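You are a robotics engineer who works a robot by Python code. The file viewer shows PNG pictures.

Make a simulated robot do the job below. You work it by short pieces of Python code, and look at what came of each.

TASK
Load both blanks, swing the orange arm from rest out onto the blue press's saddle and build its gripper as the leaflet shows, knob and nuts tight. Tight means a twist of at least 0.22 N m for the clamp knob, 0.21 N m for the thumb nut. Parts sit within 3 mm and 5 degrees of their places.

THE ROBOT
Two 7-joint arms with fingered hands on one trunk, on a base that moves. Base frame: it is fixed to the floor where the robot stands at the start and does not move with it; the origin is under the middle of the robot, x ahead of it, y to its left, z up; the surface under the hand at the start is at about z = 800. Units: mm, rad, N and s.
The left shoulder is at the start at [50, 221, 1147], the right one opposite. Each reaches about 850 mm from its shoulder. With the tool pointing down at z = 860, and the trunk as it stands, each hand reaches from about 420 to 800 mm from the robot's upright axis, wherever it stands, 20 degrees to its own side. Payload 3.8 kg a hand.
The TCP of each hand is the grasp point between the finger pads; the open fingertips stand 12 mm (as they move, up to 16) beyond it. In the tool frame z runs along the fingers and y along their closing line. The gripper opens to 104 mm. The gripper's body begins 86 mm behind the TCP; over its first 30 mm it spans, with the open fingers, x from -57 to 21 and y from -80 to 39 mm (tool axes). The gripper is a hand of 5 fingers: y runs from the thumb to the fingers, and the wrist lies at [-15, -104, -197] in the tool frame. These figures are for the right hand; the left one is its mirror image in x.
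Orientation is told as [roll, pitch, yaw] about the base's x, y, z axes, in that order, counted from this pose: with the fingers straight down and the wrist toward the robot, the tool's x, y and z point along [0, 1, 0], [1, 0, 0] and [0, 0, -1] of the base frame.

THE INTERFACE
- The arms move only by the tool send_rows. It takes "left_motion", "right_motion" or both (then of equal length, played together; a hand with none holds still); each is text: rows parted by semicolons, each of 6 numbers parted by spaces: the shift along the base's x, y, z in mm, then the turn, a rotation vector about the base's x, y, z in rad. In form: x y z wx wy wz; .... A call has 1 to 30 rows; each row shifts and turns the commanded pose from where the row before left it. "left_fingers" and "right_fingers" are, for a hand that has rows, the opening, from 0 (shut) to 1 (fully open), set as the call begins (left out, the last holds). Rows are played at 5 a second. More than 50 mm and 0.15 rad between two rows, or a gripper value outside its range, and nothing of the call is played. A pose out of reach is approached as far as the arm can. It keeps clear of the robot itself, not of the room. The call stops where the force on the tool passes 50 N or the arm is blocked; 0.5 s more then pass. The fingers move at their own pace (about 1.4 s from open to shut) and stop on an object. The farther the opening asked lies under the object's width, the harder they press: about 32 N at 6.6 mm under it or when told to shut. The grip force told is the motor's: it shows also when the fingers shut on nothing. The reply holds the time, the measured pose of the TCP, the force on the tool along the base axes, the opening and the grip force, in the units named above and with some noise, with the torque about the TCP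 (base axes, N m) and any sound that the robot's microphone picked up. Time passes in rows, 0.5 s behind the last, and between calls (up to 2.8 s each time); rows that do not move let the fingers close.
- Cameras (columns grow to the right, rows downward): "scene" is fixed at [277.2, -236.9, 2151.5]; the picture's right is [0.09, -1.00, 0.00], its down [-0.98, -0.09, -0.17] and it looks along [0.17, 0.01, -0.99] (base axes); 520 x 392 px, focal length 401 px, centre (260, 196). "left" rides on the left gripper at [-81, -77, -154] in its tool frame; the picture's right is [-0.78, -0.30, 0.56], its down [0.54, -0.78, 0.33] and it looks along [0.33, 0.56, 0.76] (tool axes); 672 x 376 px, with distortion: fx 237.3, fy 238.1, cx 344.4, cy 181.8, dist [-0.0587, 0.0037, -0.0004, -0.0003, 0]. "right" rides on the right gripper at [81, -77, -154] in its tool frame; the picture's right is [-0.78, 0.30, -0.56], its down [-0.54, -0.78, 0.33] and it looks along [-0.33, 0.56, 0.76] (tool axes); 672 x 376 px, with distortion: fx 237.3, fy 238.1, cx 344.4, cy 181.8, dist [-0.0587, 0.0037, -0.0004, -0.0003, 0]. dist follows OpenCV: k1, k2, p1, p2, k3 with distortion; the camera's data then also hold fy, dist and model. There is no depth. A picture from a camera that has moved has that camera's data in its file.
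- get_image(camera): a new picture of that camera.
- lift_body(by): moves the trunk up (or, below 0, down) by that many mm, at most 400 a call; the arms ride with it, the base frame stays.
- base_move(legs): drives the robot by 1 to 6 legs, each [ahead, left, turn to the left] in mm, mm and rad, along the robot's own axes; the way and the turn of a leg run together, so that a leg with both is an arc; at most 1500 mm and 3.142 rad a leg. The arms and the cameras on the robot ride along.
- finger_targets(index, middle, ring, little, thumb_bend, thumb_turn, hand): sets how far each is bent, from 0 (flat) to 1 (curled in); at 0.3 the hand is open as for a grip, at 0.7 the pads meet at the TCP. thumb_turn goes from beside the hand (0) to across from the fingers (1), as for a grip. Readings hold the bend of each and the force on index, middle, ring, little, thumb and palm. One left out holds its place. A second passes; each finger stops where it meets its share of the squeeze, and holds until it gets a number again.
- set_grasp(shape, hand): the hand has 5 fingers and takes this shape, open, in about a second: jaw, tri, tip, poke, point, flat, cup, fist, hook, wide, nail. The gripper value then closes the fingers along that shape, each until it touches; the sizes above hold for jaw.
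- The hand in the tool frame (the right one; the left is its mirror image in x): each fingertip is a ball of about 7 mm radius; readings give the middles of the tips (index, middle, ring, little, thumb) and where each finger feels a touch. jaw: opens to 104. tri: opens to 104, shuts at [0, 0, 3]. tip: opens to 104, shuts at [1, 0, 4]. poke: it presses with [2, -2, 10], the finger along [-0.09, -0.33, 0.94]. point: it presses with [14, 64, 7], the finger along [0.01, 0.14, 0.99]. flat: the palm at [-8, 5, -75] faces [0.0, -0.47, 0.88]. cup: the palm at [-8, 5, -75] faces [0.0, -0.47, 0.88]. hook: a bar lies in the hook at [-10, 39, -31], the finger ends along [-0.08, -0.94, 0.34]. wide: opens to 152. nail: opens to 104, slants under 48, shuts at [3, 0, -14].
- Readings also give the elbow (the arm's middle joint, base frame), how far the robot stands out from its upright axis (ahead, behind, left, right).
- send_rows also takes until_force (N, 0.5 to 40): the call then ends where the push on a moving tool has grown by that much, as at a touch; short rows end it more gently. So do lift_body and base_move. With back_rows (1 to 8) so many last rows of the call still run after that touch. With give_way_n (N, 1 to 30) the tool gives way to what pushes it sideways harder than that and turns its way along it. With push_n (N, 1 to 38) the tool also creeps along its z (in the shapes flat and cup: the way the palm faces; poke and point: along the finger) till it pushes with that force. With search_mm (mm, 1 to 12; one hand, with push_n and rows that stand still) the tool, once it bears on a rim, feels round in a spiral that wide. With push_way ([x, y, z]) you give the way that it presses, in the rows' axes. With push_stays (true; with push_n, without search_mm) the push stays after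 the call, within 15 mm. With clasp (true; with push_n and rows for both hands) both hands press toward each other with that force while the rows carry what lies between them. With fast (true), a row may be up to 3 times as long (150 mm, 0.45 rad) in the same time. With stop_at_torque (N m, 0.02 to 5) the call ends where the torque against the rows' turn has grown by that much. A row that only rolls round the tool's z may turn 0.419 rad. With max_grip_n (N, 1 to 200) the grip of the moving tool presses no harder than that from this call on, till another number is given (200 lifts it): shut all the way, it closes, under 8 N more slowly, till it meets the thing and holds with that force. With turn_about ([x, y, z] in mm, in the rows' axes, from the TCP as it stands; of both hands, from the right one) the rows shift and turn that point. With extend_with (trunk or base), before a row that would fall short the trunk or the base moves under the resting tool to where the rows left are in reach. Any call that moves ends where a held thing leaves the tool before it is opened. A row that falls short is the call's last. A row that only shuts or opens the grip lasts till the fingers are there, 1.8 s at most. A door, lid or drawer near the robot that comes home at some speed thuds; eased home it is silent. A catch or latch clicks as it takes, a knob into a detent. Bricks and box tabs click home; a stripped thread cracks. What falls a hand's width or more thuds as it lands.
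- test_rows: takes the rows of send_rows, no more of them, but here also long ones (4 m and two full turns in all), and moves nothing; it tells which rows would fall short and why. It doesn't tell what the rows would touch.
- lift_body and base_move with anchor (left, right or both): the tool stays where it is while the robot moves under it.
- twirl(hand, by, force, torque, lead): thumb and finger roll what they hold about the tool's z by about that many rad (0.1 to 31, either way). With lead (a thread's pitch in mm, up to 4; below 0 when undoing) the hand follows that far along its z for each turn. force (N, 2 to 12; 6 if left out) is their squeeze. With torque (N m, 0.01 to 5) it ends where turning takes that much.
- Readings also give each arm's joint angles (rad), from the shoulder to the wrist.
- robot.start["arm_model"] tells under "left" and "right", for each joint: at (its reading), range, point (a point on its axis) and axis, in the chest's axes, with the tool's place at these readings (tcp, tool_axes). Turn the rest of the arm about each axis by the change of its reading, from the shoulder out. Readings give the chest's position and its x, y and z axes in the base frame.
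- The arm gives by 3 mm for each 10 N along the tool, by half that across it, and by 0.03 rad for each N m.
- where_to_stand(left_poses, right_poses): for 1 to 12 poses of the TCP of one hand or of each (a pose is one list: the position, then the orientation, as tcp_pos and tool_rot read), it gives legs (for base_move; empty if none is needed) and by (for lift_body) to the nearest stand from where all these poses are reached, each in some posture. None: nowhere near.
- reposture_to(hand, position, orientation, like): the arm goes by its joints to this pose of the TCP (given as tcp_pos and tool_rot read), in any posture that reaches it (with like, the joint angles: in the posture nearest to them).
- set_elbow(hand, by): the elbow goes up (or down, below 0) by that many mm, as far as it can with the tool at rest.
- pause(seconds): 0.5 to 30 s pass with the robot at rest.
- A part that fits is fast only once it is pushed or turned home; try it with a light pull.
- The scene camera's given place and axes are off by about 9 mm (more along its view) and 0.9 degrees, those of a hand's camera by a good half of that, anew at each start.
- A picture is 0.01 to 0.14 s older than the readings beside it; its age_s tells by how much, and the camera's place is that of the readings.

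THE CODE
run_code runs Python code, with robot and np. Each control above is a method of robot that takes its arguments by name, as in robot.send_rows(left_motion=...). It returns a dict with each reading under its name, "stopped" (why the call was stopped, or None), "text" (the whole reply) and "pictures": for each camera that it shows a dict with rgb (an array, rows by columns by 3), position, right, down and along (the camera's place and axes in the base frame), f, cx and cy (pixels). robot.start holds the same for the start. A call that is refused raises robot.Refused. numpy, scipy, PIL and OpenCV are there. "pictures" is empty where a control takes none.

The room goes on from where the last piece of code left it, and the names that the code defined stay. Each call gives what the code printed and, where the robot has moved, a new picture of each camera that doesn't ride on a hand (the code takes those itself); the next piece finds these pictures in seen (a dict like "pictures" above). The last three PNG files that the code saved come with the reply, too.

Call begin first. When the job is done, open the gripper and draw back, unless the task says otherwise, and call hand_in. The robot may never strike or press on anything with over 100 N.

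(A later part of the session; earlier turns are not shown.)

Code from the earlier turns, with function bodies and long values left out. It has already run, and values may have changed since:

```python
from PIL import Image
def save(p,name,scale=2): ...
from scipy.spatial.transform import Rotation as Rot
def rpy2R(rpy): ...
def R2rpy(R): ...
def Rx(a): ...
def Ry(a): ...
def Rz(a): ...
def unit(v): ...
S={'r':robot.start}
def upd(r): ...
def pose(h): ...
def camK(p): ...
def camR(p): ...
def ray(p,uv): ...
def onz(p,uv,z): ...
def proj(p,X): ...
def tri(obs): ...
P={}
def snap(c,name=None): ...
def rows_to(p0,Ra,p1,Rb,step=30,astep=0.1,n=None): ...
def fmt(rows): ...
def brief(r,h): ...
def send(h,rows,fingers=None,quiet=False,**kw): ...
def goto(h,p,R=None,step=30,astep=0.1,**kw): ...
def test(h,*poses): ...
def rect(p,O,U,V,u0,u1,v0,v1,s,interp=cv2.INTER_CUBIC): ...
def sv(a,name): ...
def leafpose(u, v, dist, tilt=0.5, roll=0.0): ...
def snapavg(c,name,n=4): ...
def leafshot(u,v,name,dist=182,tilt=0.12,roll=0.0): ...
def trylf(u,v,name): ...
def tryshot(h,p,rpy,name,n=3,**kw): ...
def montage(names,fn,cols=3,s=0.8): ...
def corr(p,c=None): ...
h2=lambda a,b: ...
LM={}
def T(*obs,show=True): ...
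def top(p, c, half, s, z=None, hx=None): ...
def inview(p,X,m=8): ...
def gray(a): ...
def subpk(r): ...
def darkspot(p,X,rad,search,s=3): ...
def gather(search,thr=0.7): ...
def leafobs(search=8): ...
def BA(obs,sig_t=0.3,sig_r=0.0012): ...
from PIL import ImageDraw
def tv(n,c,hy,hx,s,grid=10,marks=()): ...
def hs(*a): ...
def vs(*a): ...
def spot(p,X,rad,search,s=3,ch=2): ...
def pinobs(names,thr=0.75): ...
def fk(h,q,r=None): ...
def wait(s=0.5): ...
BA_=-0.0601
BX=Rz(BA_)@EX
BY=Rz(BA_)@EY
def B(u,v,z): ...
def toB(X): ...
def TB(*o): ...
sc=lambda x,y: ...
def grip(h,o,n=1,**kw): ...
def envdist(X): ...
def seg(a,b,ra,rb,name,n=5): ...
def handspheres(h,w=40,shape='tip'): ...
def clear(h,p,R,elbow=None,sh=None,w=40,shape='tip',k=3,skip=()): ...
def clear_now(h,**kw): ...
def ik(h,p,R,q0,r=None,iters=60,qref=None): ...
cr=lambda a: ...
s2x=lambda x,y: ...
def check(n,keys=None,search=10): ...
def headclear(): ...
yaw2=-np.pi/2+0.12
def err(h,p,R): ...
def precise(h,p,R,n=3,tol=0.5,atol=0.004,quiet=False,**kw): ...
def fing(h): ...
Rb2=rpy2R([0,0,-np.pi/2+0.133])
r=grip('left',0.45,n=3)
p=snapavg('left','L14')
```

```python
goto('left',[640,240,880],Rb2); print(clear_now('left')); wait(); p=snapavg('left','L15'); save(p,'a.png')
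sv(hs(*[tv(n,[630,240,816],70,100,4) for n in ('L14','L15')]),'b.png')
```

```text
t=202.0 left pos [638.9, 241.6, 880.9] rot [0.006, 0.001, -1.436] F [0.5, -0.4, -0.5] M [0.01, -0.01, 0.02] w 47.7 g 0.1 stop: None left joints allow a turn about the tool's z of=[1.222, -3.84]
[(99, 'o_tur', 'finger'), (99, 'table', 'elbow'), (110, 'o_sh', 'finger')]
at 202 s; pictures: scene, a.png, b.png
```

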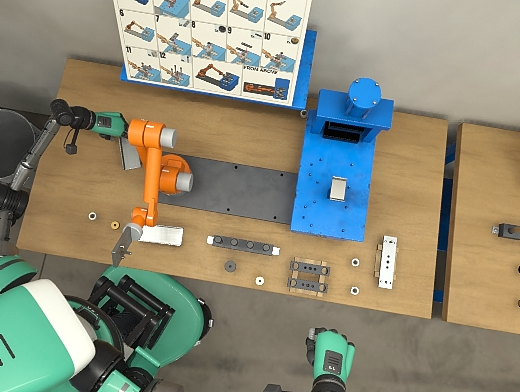

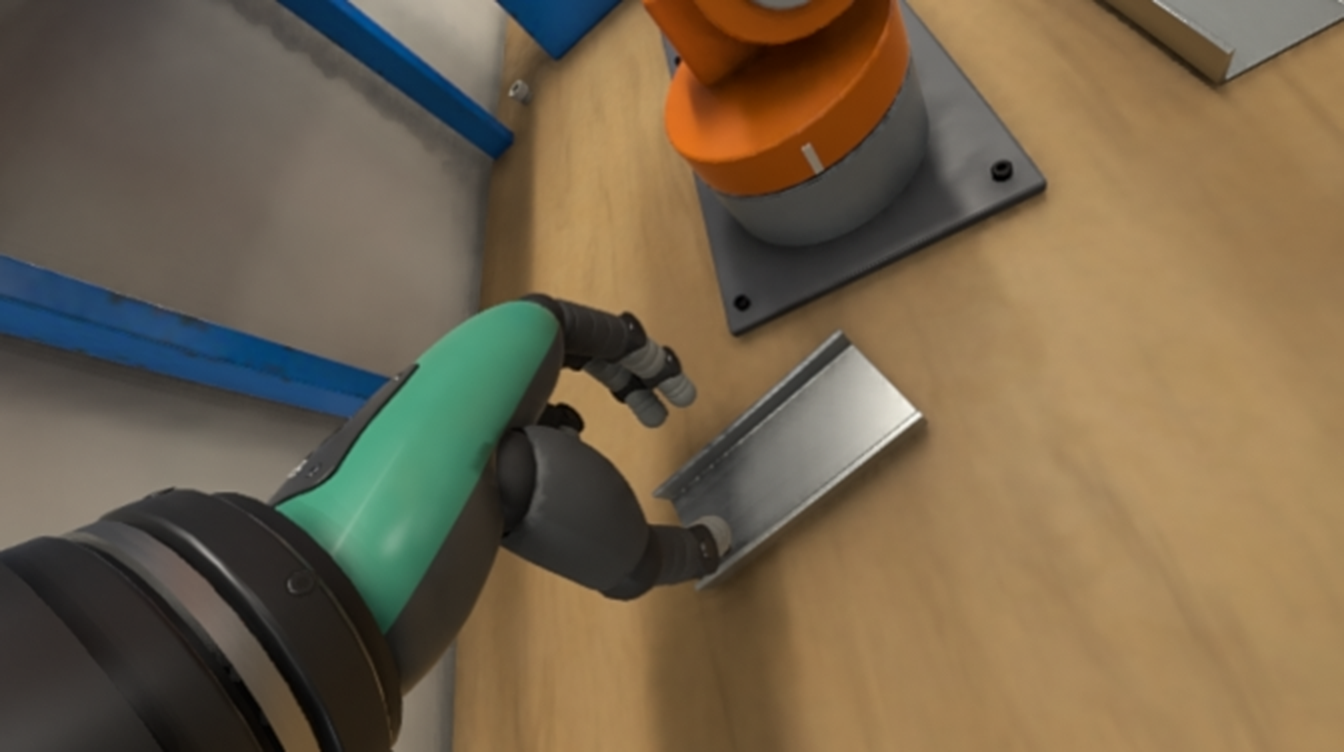

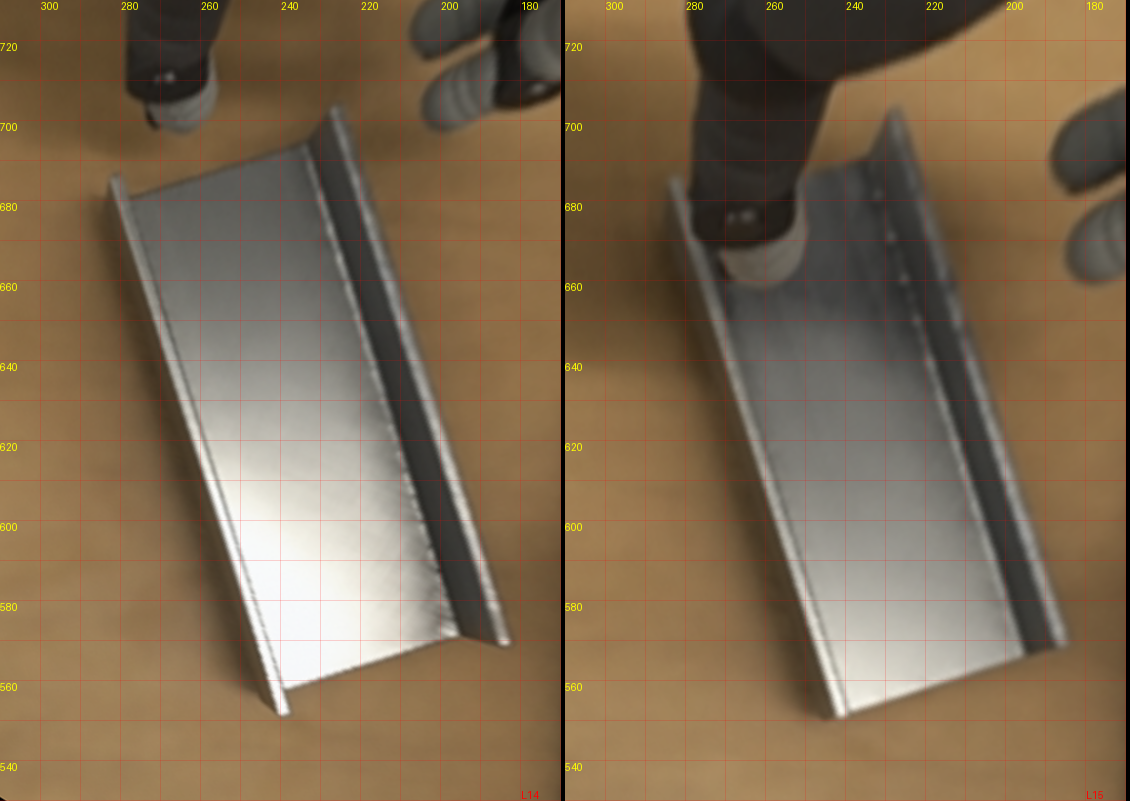

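```python
a2=0.303; c2=np.array([627.3,233.8,0]); d2=np.array([np.cos(a2),np.sin(a2),0])
Rb2=rpy2R([0,0,-np.pi/2+a2]); g2=c2-d2*12
print(clear('left',g2+[0,0,813],Rb2,w=80,shape='tri'))
grip('left',0.76)
precise('left',g2+[0,0,835],Rb2)
r=goto('left',g2+[0,0,813.5],Rb2,step=3,until_force=3); wait(); print(pose('left')[0],clear_now('left'))
grip('left',0.64); fing('left')
r=grip('left',0.0,n=1,max_grip_n=5); wait(); fing('left'); print(r['stopped'])
p=snapavg('left','L16'); save(p,'a.png')
```

```text
[(36, 'table', 'thumb'), (48, 'plate', 'finger'), (64, 'o_tur', 'finger')]
left at [615.6 230.6 835.1] err [ 0.25 -0.38 -0.1 ] [-2.21  0.35 -3.8 ] F [-0.06, -0.15, -0.02]
t=209.9 left pos [615.1, 230.9, 813.5] rot [-0.001, 0.002, -1.264] F [0.4, 0.4, 1.1] M [0.0, -0.01, 0.02] w 79.8 g 0.1 stop: None left joints allow a turn about the tool's z of=[2.443, -1.92]
[615.2 231.1 813.6] [(37, 'table', 'thumb'), (67, 'plate', 'finger'), (80, 'o_tur', 'finger')]
left w 68.3 g 0.1 ff [0.1, 0.0, 0.0, 0.0, 0.1, 0.1] tips [[-9.0, 38.7, 3.7], [9.3, 40.0, 3.3], [-0.4, -41.1, 3.4]] F [0.15, 0.11, 0.16] M [-0.04, 0.0, -0.03]
left w 55.8 g 4.9 ff [2.3, 2.5, 0.0, 0.0, 4.2, 0.1] tips [[-8.9, 35.4, 3.8], [9.0, 34.4, 4.0], [-0.1, -36.1, 2.8]] F [0.31, -0.5, -0.22] M [-0.02, 0.01, -0.02] left_touch=[[-9.5, 30.0, 3.8], [9.4, 28.6, 4.3], None, None, [0.5, -30.2, 2.5]]
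None
at 213 s; pictures: scene, a.png
```

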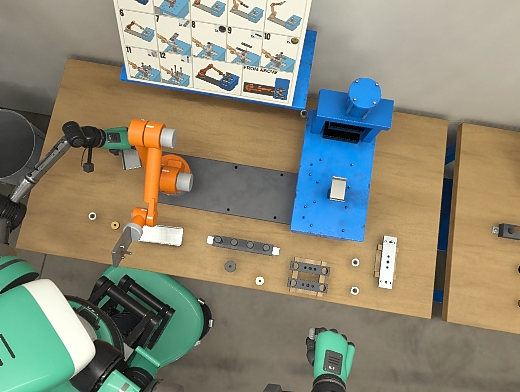

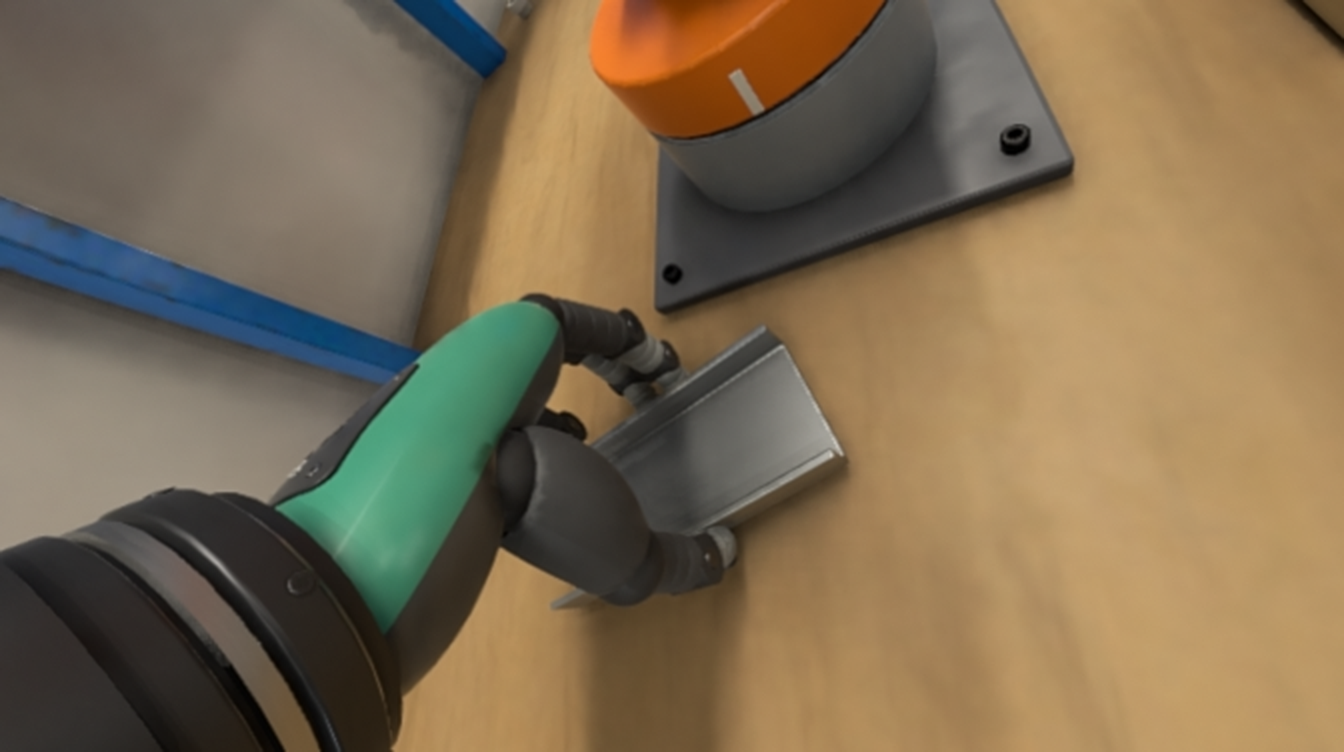

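```python
r=grip('left',0.0,n=2,max_grip_n=7.5); wait(); fing('left')
r=grip('left',0.0,n=2,max_grip_n=10); wait(); fing('left')
send('left',[np.r_[0,0,2,0,0,0]]*6); wait(1.5); fing('left')
p=snapavg('left','L17'); save(p,'a.png')
```

```text
left w 55.0 g 7.5 ff [3.8, 3.4, 0.1, 0.0, 6.7, 0.0] tips [[-8.9, 35.4, 3.8], [9.0, 34.4, 4.0], [-1.0, -36.9, 3.1]] F [0.31, -0.46, -0.31] M [-0.01, 0.0, -0.02] left_touch=[[-8.4, 30.3, 3.4], [8.7, 30.3, 4.8], None, None, [-0.8, -30.0, 3.1]]
left w 54.6 g 10.2 ff [4.4, 4.2, 0.0, 0.0, 8.3, 0.0] tips [[-8.9, 35.4, 3.8], [9.0, 34.4, 4.0], [-1.1, -35.6, 3.7]] F [0.01, -0.22, -0.25] M [-0.03, 0.0, -0.02] left_touch=[[-8.5, 29.5, 3.8], [8.1, 29.4, 4.4], None, None, [0.3, -30.7, 2.7]]
t=216.9 left pos [615.7, 230.0, 826.9] rot [-0.001, 0.002, -1.264] F [-0.3, 0.2, -4.1] M [-0.04, 0.03, -0.03] w 54.5 g 10.5 stop: None left_touch=[[-9.9, 30.0, 4.5], [7.1, 29.1, 4.2], None, None, [-1.3, -29.8, 2.3]] left joints allow a turn about the tool's z of=[2.443, -1.92]
left w 54.7 g 9.9 ff [4.0, 4.3, 0.0, 0.0, 8.5, 0.1] tips [[-8.4, 35.6, 3.4], [7.4, 34.7, 4.2], [-0.7, -36.4, 2.8]] F [0.29, -0.04, -2.93] M [-0.01, 0.05, 0.01] left_touch=[[-8.3, 30.2, 4.3], [8.0, 30.2, 3.7], None, None, [-0.4, -30.3, 2.9]]
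at 218 s; pictures: scene, a.png
```

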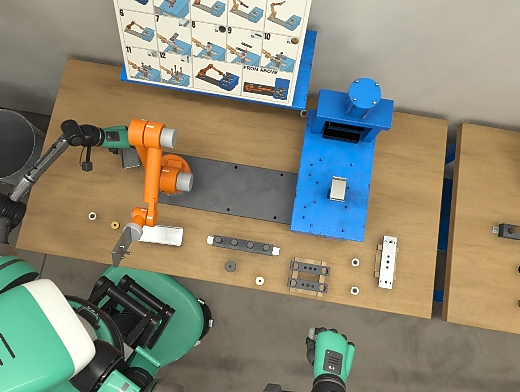

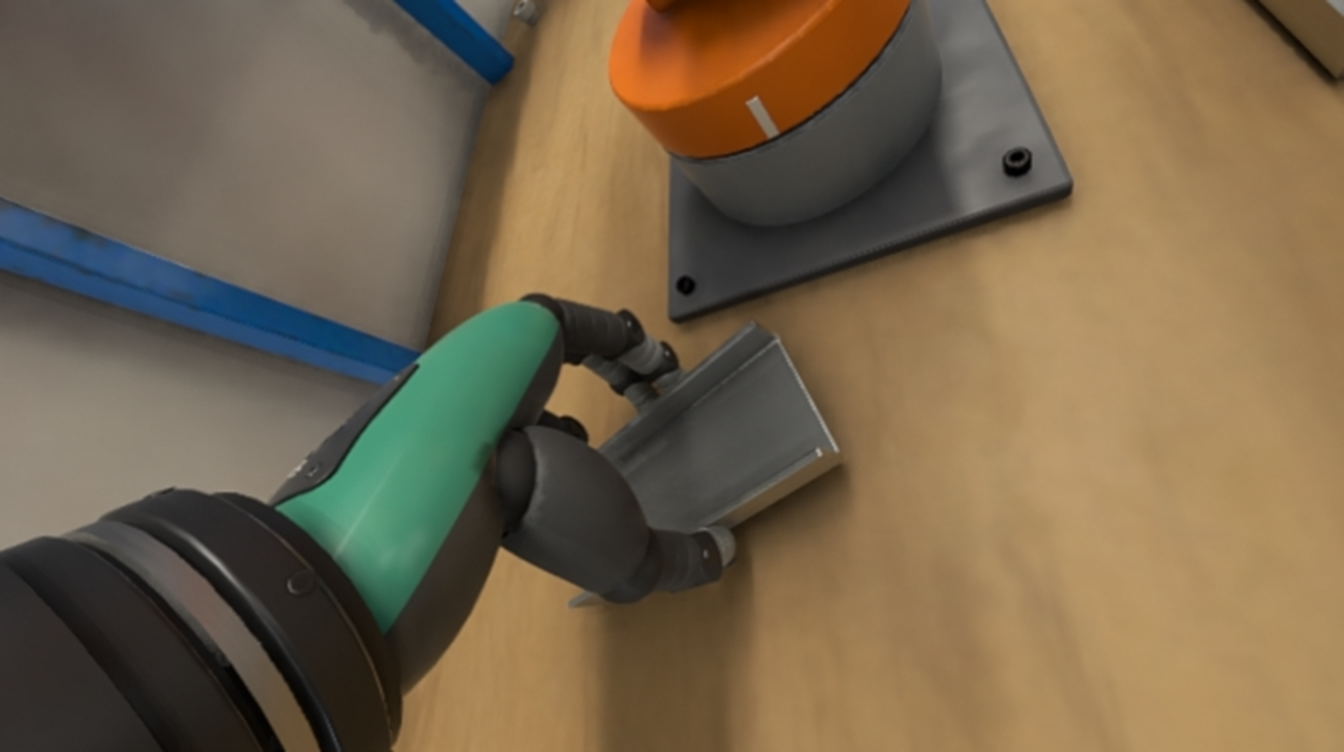

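```python
p0,_=pose('left')
r=goto('left',np.r_[p0[:2],813.5],Rb2,step=2); wait(); fing('left')
grip('left',0.68); wait()
precise('left',c2+[0,0,813.5],Rb2,step=4)
p=snapavg('left','L18'); sv(hs(tv('L16',[630,240,817],70,100,4),tv('L18',[630,240,817],70,100,4)),'b.png')
```

```text
t=219.9 left pos [615.4, 230.3, 815.9] rot [0.001, 0.0, -1.266] F [0.5, 0.9, -0.1] M [-0.07, -0.03, -0.05] w 54.4 g 10.3 stop: None left_touch=[[-9.3, 28.5, 3.9], [8.8, 29.2, 4.8], None, None, [-1.3, -30.9, 2.9]] left joints allow a turn about the tool's z of=[2.443, -1.92]
left w 54.4 g 9.7 ff [4.5, 4.3, 0.0, 0.0, 8.6, 0.1] tips [[-8.5, 33.2, 3.4], [9.3, 34.5, 4.4], [-0.8, -36.0, 3.2]] F [0.02, 0.02, 0.01] M [-0.04, -0.05, -0.01] left_touch=[[-9.3, 28.7, 4.4], [9.3, 29.0, 4.5], None, None, [-0.8, -30.5, 2.4]]
left at [627.3 233.9 813.7] err [ 0.  -0.1 -0.2] [ 0.36  2.21 -1.8 ] F [0.0, -0.27, -0.06]
at 224 s; pictures: scene, b.png
```

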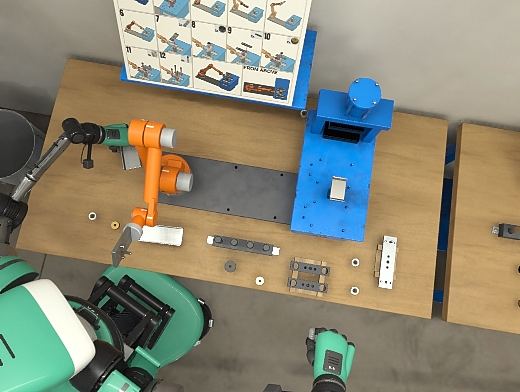

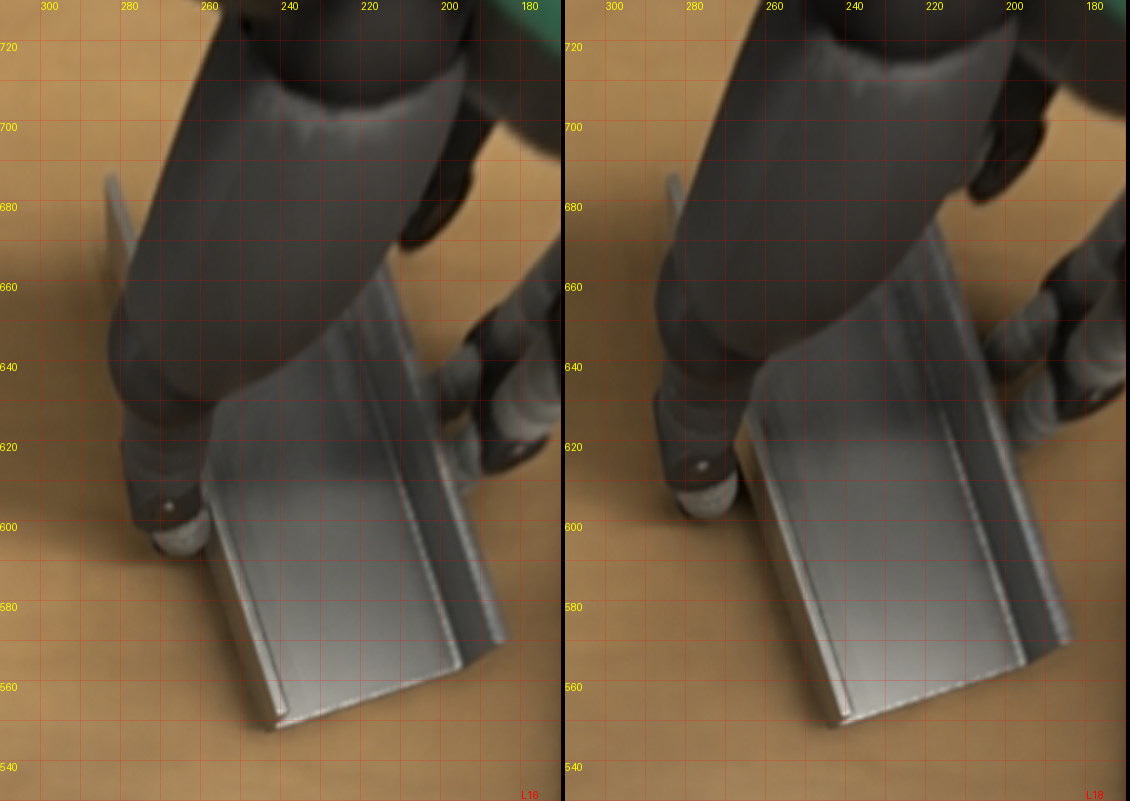

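```python
def softgrip(h,forces=(5,7.5,10,13),quiet=False):
    for i,f in enumerate(forces):
        r=grip(h,0.0,n=1 if i==0 else 2,max_grip_n=f)
        if r['stopped']: break
    wait(0.5)
    if not quiet: fing(h)
softgrip('left')
send('left',[np.r_[0,0,2,0,0,0]]*4+[np.r_[0,0,5,0,0,0]]*4); wait(2); fing('left')
p=snapavg('left','L19'); sv(vs(P['L18']['rgb'],P['L19']['rgb']),'a.png')
```

```text
left w 53.7 g 13.7 ff [6.0, 5.5, 0.0, 0.0, 11.1, 0.0] tips [[-9.7, 33.2, 4.3], [8.8, 33.6, 4.3], [-0.4, -37.5, 2.7]] F [-0.13, -0.32, -0.07] M [-0.03, 0.02, 0.02] left_touch=[[-9.4, 29.3, 4.4], [9.0, 27.6, 3.9], None, None, [0.5, -31.3, 2.8]]
t=229.3 left pos [627.9, 232.6, 841.3] rot [0.002, -0.001, -1.266] F [0.1, 0.4, -2.8] M [-0.01, -0.04, 0.04] w 53.7 g 13.0 stop: None left_touch=[[-9.2, 28.2, 4.2], [9.0, 27.9, 3.9], None, None, [-0.3, -31.7, 3.2]] left joints allow a turn about the tool's z of=[1.745, -1.92]
left w 53.7 g 12.9 ff [5.9, 5.3, 0.0, 0.0, 11.2, 0.1] tips [[-9.7, 33.2, 4.3], [8.8, 33.6, 4.3], [-0.4, -37.5, 2.7]] F [0.04, 0.17, -3.03] M [0.0, 0.01, -0.02] left_touch=[[-9.3, 28.3, 4.0], [8.2, 28.1, 4.5], None, None, [-0.1, -31.7, 2.9]]
at 231 s; pictures: scene, a.png
```

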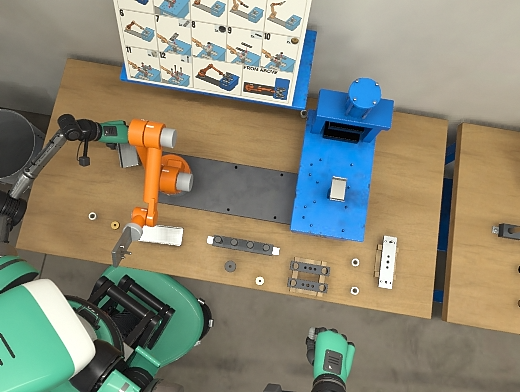

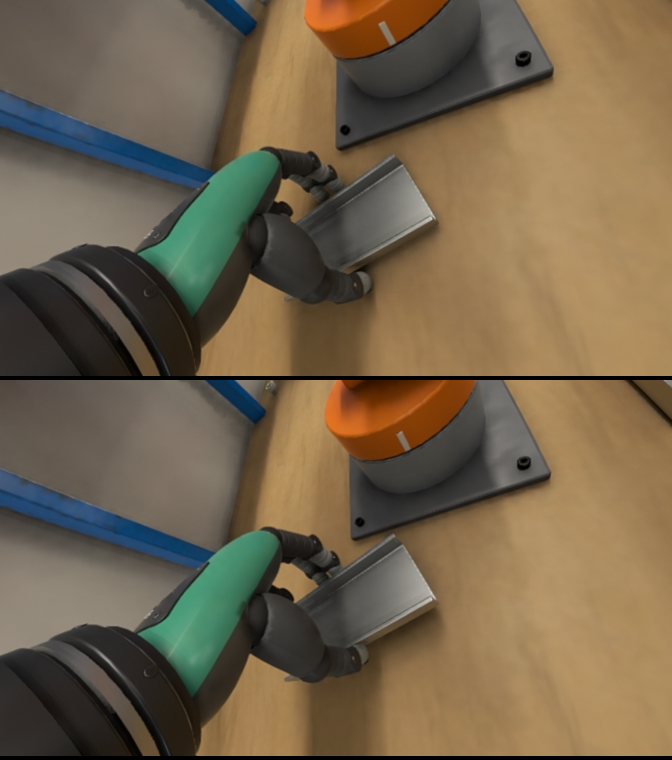

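```python
goto('left',[600,290,900],Rb2,step=15)
goto('left',[520,340,1080],rpy2R([0,0,-0.56]),step=20,astep=0.06); print(clear_now('left'))
r=upd(robot.lift_body(by=200)); print(r['chest position'],r['stopped'])
goto('left',[480,290,1330],rpy2R([0,0,-0.56]),step=20); fing('left'); print(clear_now('left'),S['r']['left_elbow'],pose('right')[0],S['r']['right_elbow'])
```

```text
t=232.9 left pos [599.4, 290.8, 901.6] rot [0.002, -0.003, -1.267] F [-0.4, -0.2, -2.9] M [-0.01, 0.0, -0.02] w 53.7 g 13.1 stop: None left_touch=[[-8.8, 28.4, 3.7], [9.1, 28.1, 5.0], None, None, [-0.8, -32.5, 2.7]] left joints allow a turn about the tool's z of=[2.618, -3.316]
t=235.9 left pos [521.4, 340.1, 1079.5] rot [-0.001, 0.004, -0.563] F [0.1, -0.5, -2.6] M [-0.03, -0.01, 0.01] w 53.7 g 13.1 stop: None left_touch=[[-9.2, 27.9, 3.2], [9.2, 27.7, 4.2], None, None, [-0.3, -32.5, 2.6]] left joints allow a turn about the tool's z of=[1.745, -0.524]
[(174, 'o_el', 'palm'), (188, 'o_up', 'finger'), (209, 'o_wr', 'cam')]
[-41.7, 269.9, 1310.2] None
t=240.8 left pos [479.6, 289.2, 1330.6] rot [-0.009, 0.003, -0.562] F [0.5, -0.1, -2.6] M [-0.04, -0.03, 0.0] w 53.7 g 13.1 stop: None left_touch=[[-9.8, 27.9, 4.1], [9.0, 28.3, 3.6], None, None, [-0.4, -31.8, 3.4]] left joints allow a turn about the tool's z of=[2.094, -2.094]
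left w 53.7 g 13.1 ff [5.8, 5.4, 0.0, 0.0, 11.2, 0.0] tips [[-9.7, 33.5, 4.0], [8.8, 33.6, 4.3], [-0.4, -37.5, 2.7]] F [0.5, -0.1, -2.6] M [-0.04, -0.03, 0.0] left_touch=[[-9.8, 27.9, 4.1], [9.0, 28.3, 3.6], None, None, [-0.4, -31.8, 3.4]]
[(201, 'o_el', 'finger'), (220, 'o_up', 'finger'), (233, 'leaf1', 'finger')] [350.9, 594.3, 1299.9] [ 127.3 -391.6 1449.1] [-91.8, -227.0, 1378.7]
at 241 s; pictures: scene
```

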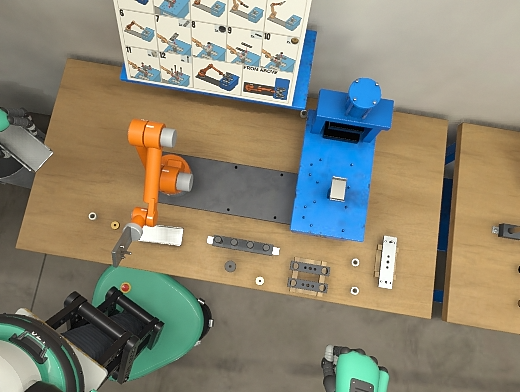

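```python
def drive_to(x,y,hd,back_first=True):
    x0,y0,h0=S['r']['robot x, y, heading']; legs=[]
    if abs(hd-h0)>0.01: legs.append([0,0,float(hd-h0)])
    d=Rz(-hd)@np.array([x-x0,y-y0,0])
    if np.hypot(d[0],d[1])>3:
        if abs(d[0])>20 and abs(d[1])>20:
            l=[[float(d[0]),0,0],[0,float(d[1]),0]]; legs+=l if d[0]<0 else l[::-1]
        else: legs.append([float(d[0]),float(d[1]),0])
    r=upd(robot.base_move(legs=legs)); print('base',r['robot x, y, heading'],'stop',r['stopped'],*[f'{k}={v}' for k,v in r.items() if k not in robot.start and k not in('pictures','text') and 'touch' not in k]); return r
drive_to(-100,-520,-0.06)
fing('left'); print(pose('left')[0],clear_now('left'),pose('right')[0],clear_now('right'),headclear())
```

```text
base [-98.7, -518.7, -0.053] stop None
left w 53.6 g 12.4 ff [6.1, 5.3, 0.0, 0.0, 11.4, 0.0] tips [[-8.7, 33.5, 3.7], [8.8, 33.6, 4.3], [-0.4, -37.5, 2.7]] F [0.4, -0.1, -2.7] M [0.0, 0.01, 0.0] left_touch=[[-8.7, 28.0, 3.8], [8.7, 28.2, 4.4], None, None, [0.8, -32.2, 2.6]]
[ 341.8 -275.7 1332.4] [(143, 'o_pl', 'elbow'), (271, 'o_wr', 'elbow'), (284, 'o_fore', 'elbow')] [  316.4 -1042.8  1449.8] [(485, 'wall', 'finger'), (519, 'table', 'upper'), (521, 'table2', 'upper')] [(375, 'table'), (402, 'rack')]
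at 248 s; pictures: scene
```

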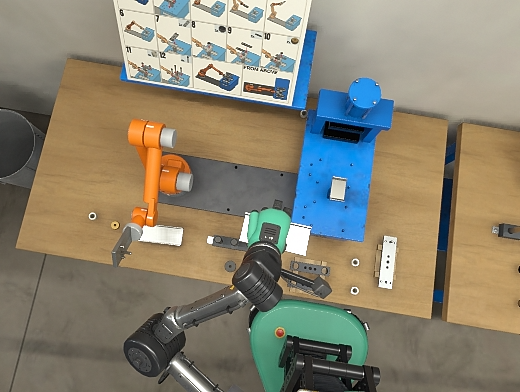

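```python
RB=rpy2R([0,0,BA_])
for i in range(12): print(toB(LM[f'pin{i}']),end=' ')
print()
test('left',(B(-66,-84,1150),RB),(B(-66,-84,988),RB))
print(clear('left',B(-66,-84,988),RB,w=60,shape='tri'))
goto('left',B(-80,-84,1150),RB,step=20); print(clear_now('left'),S['r']['left_elbow'])
precise('left',B(-65,-86,1020),RB,step=10); print(clear_now('left',w=60,shape='tri'))
p=snapavg('left','L20'); save(p,'a.png'); check('L20')
def tb(n,u,v,z,hv,hu,s,grid=10,marks=(),lab=None):
    # top view in bench axes (right = -v, up = +u)
    p=corr(n) if isinstance(n,str) else n
    a=rect(p,B(u,v,z),-BY,BX,-hv,hv+1e-6,-hu-1e-6,hu,s); im=Image.fromarray(a); d=ImageDraw.Draw(im,'RGBA'); W,H=im.size
    if grid:
        for y in np.arange(np.ceil((v-hv)/grid)*grid,v+hv,grid):
            x_=(v+hv-y)*s; d.line([(x_,0),(x_,H)],fill=(255,0,0,45))
            if (y/grid)%2==0: d.text((x_+1,0),f'{y:.0f}',fill=(255,255,0,255))
        for x in np.arange(np.ceil((u-hu)/grid)*grid,u+hu,grid):
            y_=(u+hu-x)*s; d.line([(0,y_),(W,y_)],fill=(255,0,0,45))
            if (x/grid)%2==0: d.text((0,y_+1),f'{x:.0f}',fill=(255,255,0,255))
    for m in marks:
        x_=(v+hv-m[1])*s; y_=(u+hu-m[0])*s
        if len(m)==3: r=m[2]*s; d.ellipse([x_-r,y_-r,x_+r,y_+r],outline=(0,255,0,200))
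        if len(m)==4: d.rectangle([x_-m[3]*s,y_-m[2]*s,x_+m[3]*s,y_+m[2]*s],outline=(0,255,0,200))
        d.line([(x_-3,y_),(x_+3,y_)],fill=(0,255,0,255)); d.line([(x_,y_-3),(x_,y_+3)],fill=(0,255,0,255))
    d.text((W-70,H-12),(n if isinstance(n,str) else '')+f' z{z:.0f}',fill=(255,0,0,255))
    return np.array(im)
PINM=[(*toB(LM[f'pin{i}'])[:2],4) for i in range(12)]
t=toB(pose('left')[0])
sv(hs(tb('L20',-65,-70,t[2]+3.5,100,50,4,marks=[(t[0],t[1],30,70)]),tb('L20',-65,-20,974,100,50,4,marks=PINM)),'b.png')
```

```text
[ 81.73  75.49 976.39] [ 49.7   75.49 976.27] [101.26  50.13 976.49] [ 30.23  49.82 976.11] [101.09 -44.54 976.61] [ 30.12 -43.8  976.44] [-49.43  75.51 975.6 ] [-81.5   75.64 975.72] [-101.16   50.06  975.91] [-30.13  50.01 976.11] [-30.1  -44.49 976.16] [-101.19  -44.69  976.34] 
every row is in reach
left fingertips at the last pose, as now bent (base frame): [[467.0, -539.0, 983.0], [468.0, -521.0, 983.0], [431.0, -502.0, 1052.0], [431.0, -490.0, 1057.0], [398.0, -525.0, 984.0]]
[(10, 'saddle', 'knuckle'), (21, 'post', 'knuckle'), (37, 'bed', 'thumb')]
t=252.0 left pos [419.9, -525.8, 1149.2] rot [-0.007, 0.003, -0.058] F [-0.7, 0.8, -4.0] M [0.02, 0.03, 0.01] w 52.9 g 12.9 stop: None left_touch=[[-9.3, 29.1, 2.8], [9.5, 28.2, 3.8], None, None, [-0.4, -31.5, 2.8]] left joints allow a turn about the tool's z of=[2.618, -1.92]
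[(109, 'saddle', 'finger'), (130, 'post', 'finger'), (197, 'cyl', 'finger')] [205.1, -216.2, 1235.7]
left at [ 436.6 -529.9 1020.3] err [ 0.05 -0.84 -0.3 ] [-3.41 -6.81 -2.09] F [-0.35, 0.12, -3.28]
[(11, 'saddle', 'knuckle'), (23, 'post', 'knuckle'), (70, 'bed', 'thumb')]
L20 seen - map: [('bar', array([-2.7, -2. ])), ('pin7', array([-3.1, -2.1])), ('pin8', array([-2.9, -2. ]))]
at 259 s; pictures: scene, a.png, b.png
```

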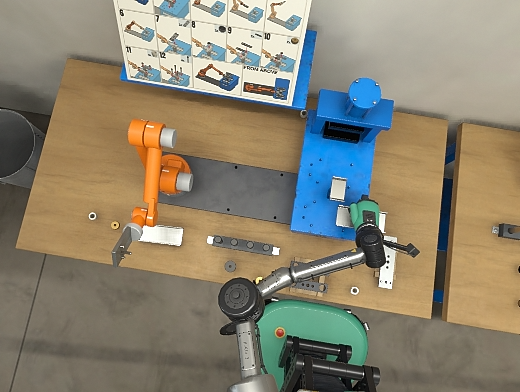

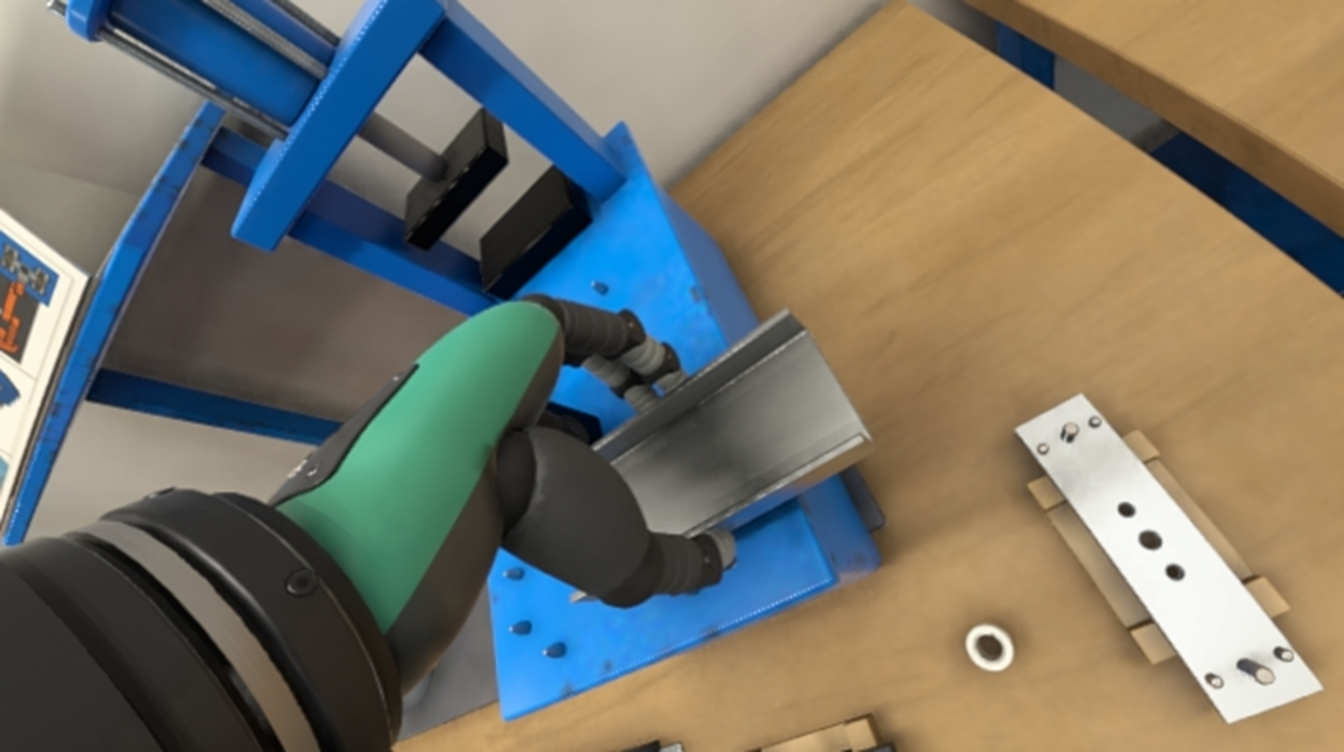

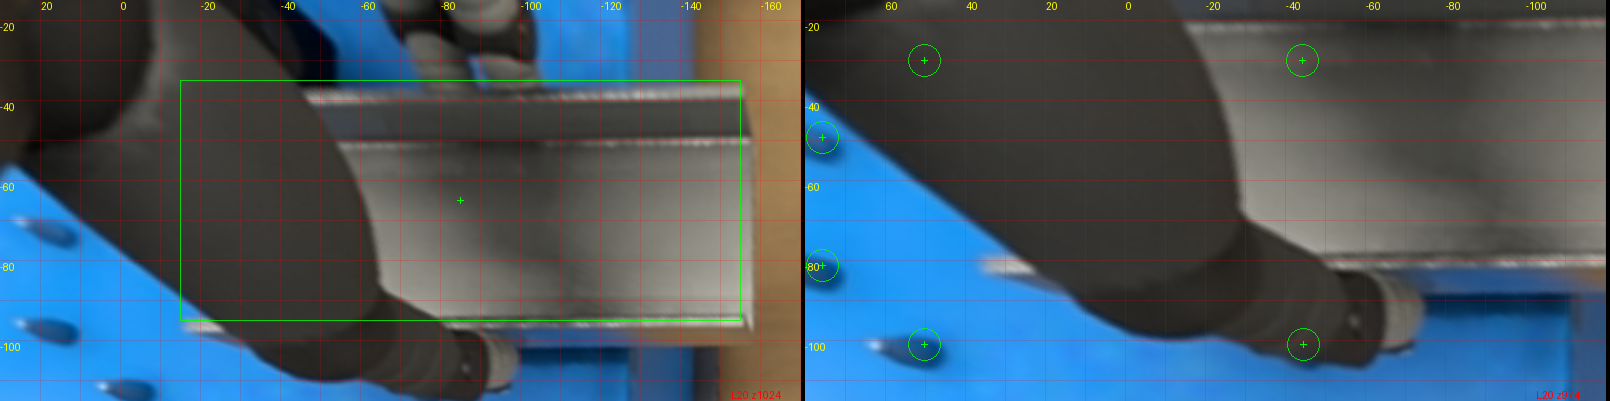

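```python
Rn=Rz(-0.008)@RB
precise('left',B(-65.6,-83,1004),Rn,step=5)
p=snapavg('left','L21'); check('L21'); t=toB(pose('left')[0])
sv(vs(tb('L21',-65,-70,t[2]+3.5,100,50,6,marks=[(t[0],t[1],30,70)]),tb('L21',-65,-20,976,110,70,6,marks=PINM)),'b.png')
r=send('left',[np.r_[0,0,-1,0,0,0]]*22,until_force=3.5); wait(); fing('left'); print(toB(pose('left')[0]))
p=snapavg('left','L22'); save(p,'a.png')
```

```text
left at [ 436.2 -527.5 1004.2] err [ 0.03 -0.21 -0.2 ] [-1.93  1.13 -5.1 ] F [0.17, 0.03, -2.83]
L21 seen - map: [('bar', array([-1.8, -2.1])), ('pin7', array([-2.3, -1. ])), ('pin8', array([-2.4, -1.3]))]
t=267.8 left pos [434.3, -528.4, 988.9] rot [0.002, -0.003, -0.063] F [0.0, 0.8, -1.1] M [0.01, -0.06, 0.03] w 53.1 g 13.2 stop: stopped in row 19 (left hand): the force on the tool changed by as much as was asked; the commanded pose now lies on the row's line, as far along as the tool got left_touch=[[-8.9, 28.0, 3.4], [8.6, 28.1, 3.2], None, None, [-0.4, -31.6, 2.1]] left joints allow a turn about the tool's z of=[2.094, -1.745] stopped in row 19 (left hand)=the force on the tool changed by as much as was asked; the commanded pose now lies on the row's line, as far along as the tool got
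left w 53.1 g 13.1 ff [5.7, 5.9, 0.0, 0.0, 11.9, 0.0] tips [[-8.7, 33.5, 3.7], [9.1, 33.1, 3.6], [-0.2, -37.4, 3.3]] F [-0.23, 0.72, -0.73] M [0.01, -0.03, 0.04] left_touch=[[-9.1, 28.5, 3.7], [9.0, 27.7, 4.3], None, None, [0.4, -32.0, 3.3]]
[-67.49 -83.8  988.9 ]
at 268 s; pictures: scene, b.png, a.png
```

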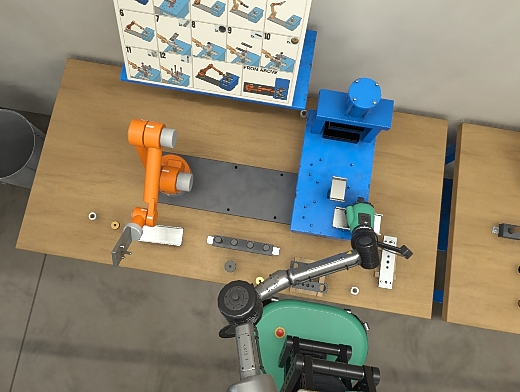

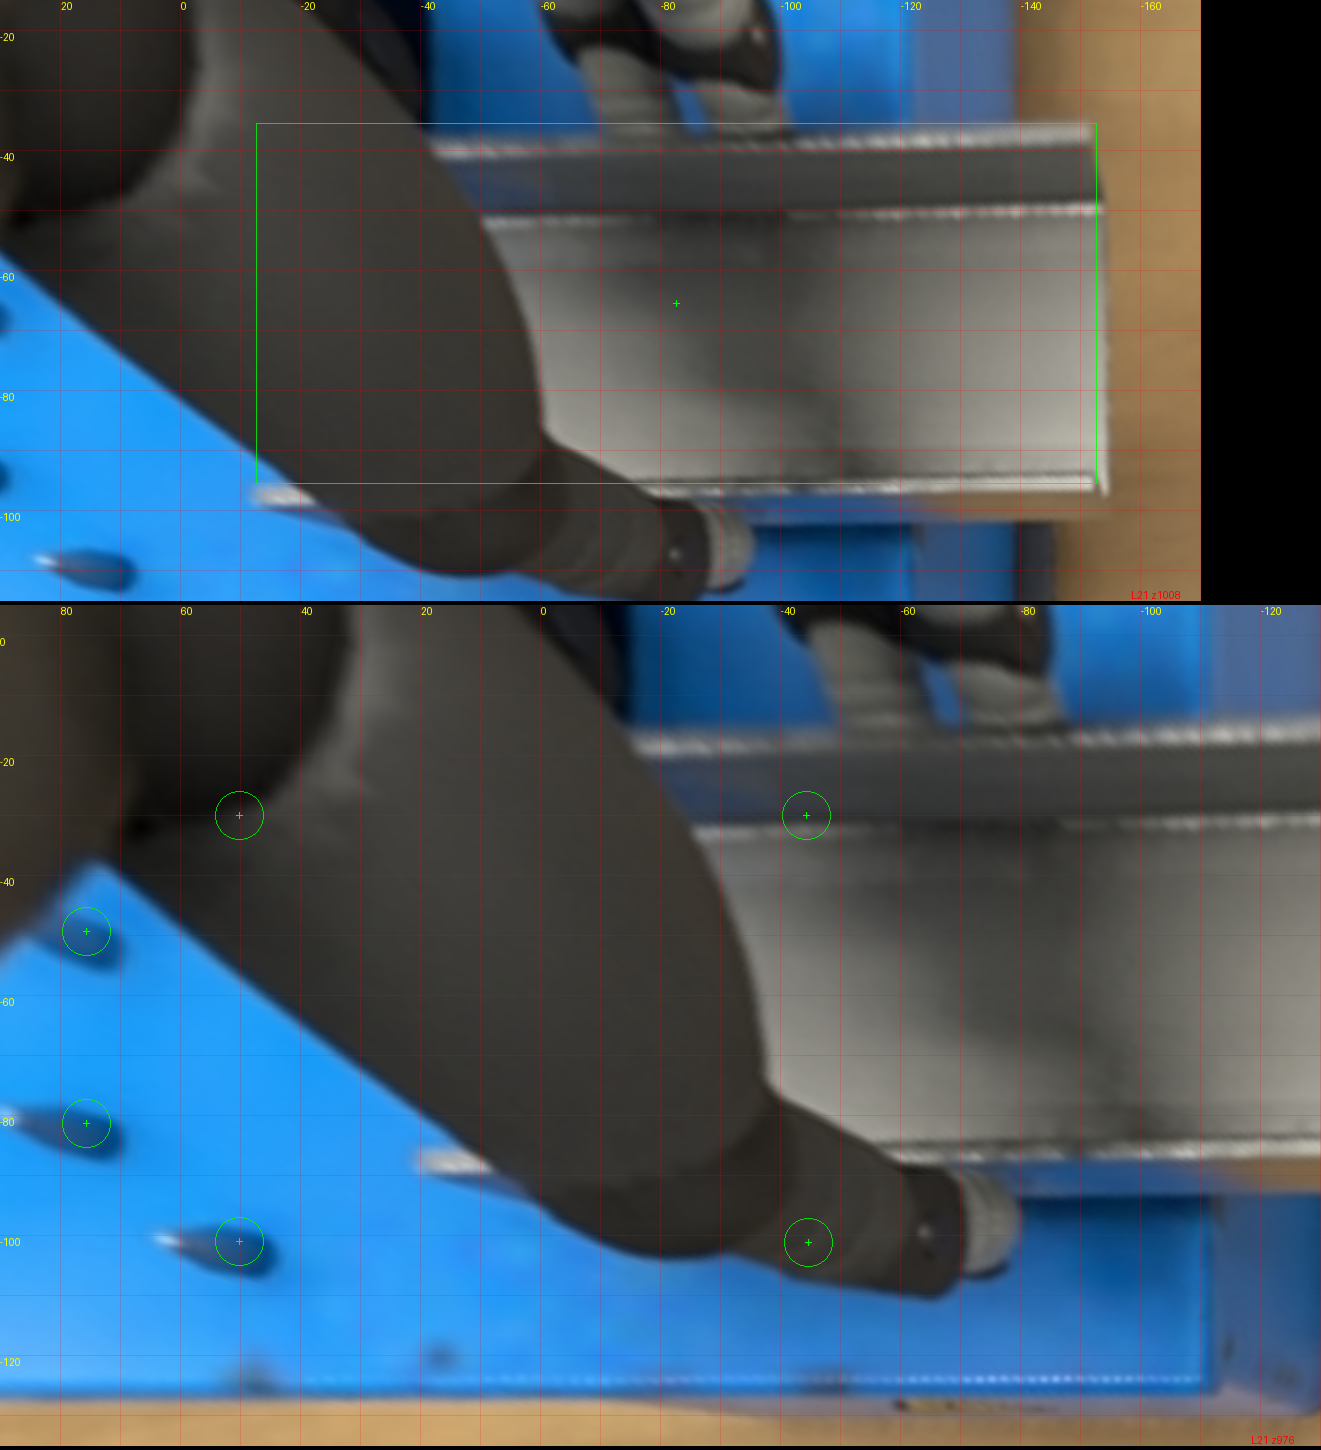

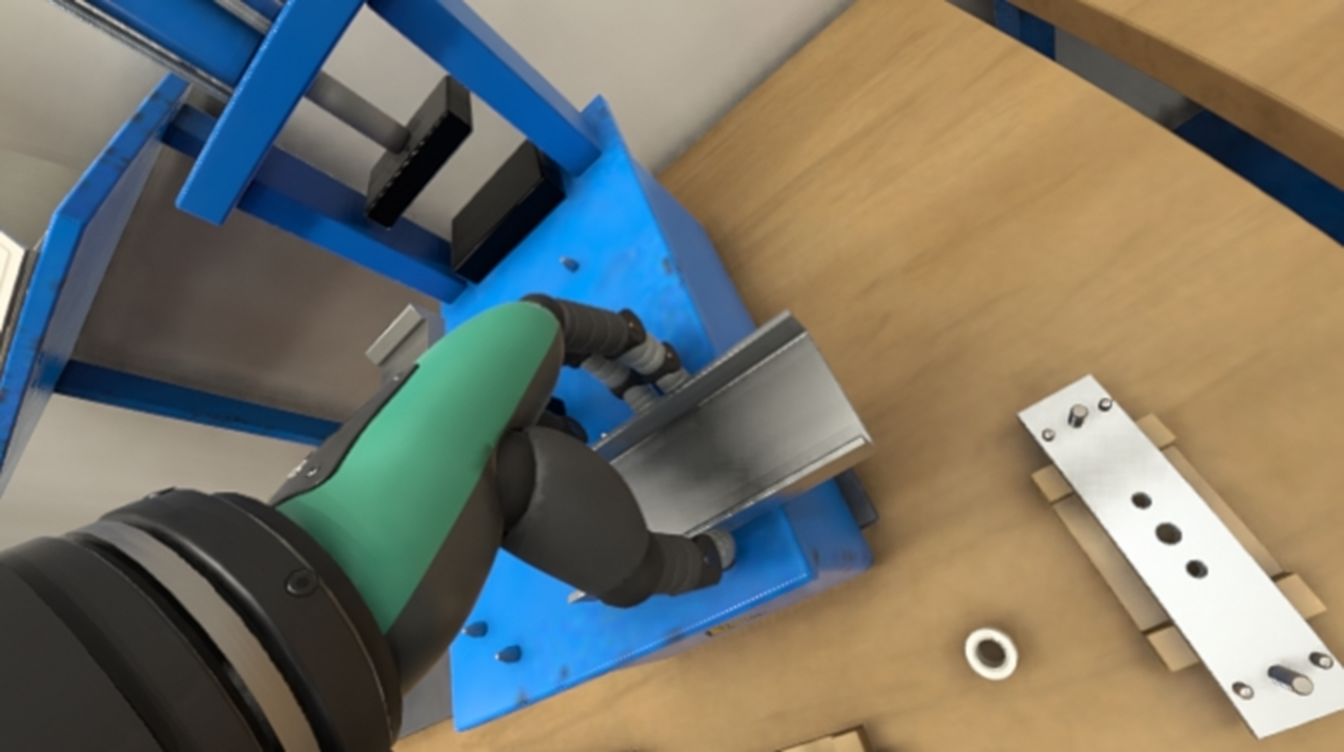

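```python
send('left',[np.r_[0,0,-0.6,0,0,0]]*2); wait(); fing('left')
grip('left',0.68,n=2); wait(); fing('left')
p0,R_=pose('left')
goto('left',p0+[0,-4,25],R_,step=5,until_force=4)
goto('left',B(-90,-110,1110),R_,step=15); wait()
goto('left',B(-90,10,1130),RB,step=20); wait()
p=snapavg('left','L23'); save(p,'a.png'); check('L23')
sv(tb('L23',-65,-40,976,130,70,5,marks=PINM),'b.png')
```

```text
t=269.0 left pos [434.1, -528.5, 988.8] rot [0.002, -0.003, -0.063] F [0.9, 0.8, -0.1] M [0.04, -0.04, 0.01] w 53.1 g 13.3 stop: None left_touch=[[-9.0, 28.3, 3.8], [9.4, 28.0, 3.6], None, None, [0.0, -30.8, 2.7]] left joints allow a turn about the tool's z of=[2.269, -1.745]
left w 53.1 g 12.8 ff [5.9, 5.9, 0.0, 0.0, 11.6, 0.1] tips [[-8.7, 33.5, 3.7], [9.1, 33.1, 3.6], [-0.2, -37.4, 3.3]] F [0.79, 0.36, 0.73] M [0.04, -0.03, -0.02] left_touch=[[-8.7, 28.2, 4.5], [8.8, 27.9, 3.7], None, None, [0.4, -32.0, 2.1]]
left w 70.3 g 0.0 ff [0.0, 0.1, 0.0, 0.0, 0.1, 0.0] tips [[-8.4, 42.6, 4.2], [8.7, 41.9, 3.8], [0.2, -44.0, 3.4]] F [-0.38, -0.09, 0.31] M [0.02, 0.0, 0.03]
t=273.4 left pos [434.3, -532.1, 1012.0] rot [0.002, -0.001, -0.063] F [-0.1, -0.3, -0.4] M [0.0, 0.02, -0.03] w 70.3 g 0.1 stop: None left joints allow a turn about the tool's z of=[2.269, -1.745]
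t=275.3 left pos [411.9, -553.3, 1111.5] rot [0.002, -0.003, -0.063] F [0.0, 0.8, -0.4] M [-0.02, 0.04, 0.0] w 70.3 g 0.1 stop: None left joints allow a turn about the tool's z of=[2.618, -1.92]
t=277.7 left pos [416.2, -433.1, 1131.0] rot [0.0, -0.001, -0.063] F [0.8, -0.2, 0.4] M [0.01, 0.02, 0.0] w 70.3 g 0.1 stop: None left joints allow a turn about the tool's z of=[3.491, -2.443]
L23 seen - map: [('b2', array([-1. , -0.2])), ('b4', array([-1.4, -0.7])), ('railB', array([-0.8, -1.5])), ('bar', array([-0.3, -1.5])), ('pin4', array([-0.3, -0.5])), ('pin5', array([-0.9, -0.8])), ('pin6', array([-0.9, -0.5])), ('pin7', array([-1.2, -1. ])), ('pin8', array([-1.2, -1. ])), ('pin9', array([-1.2, -0.9]))]
at 278 s; pictures: scene, a.png, b.png
```

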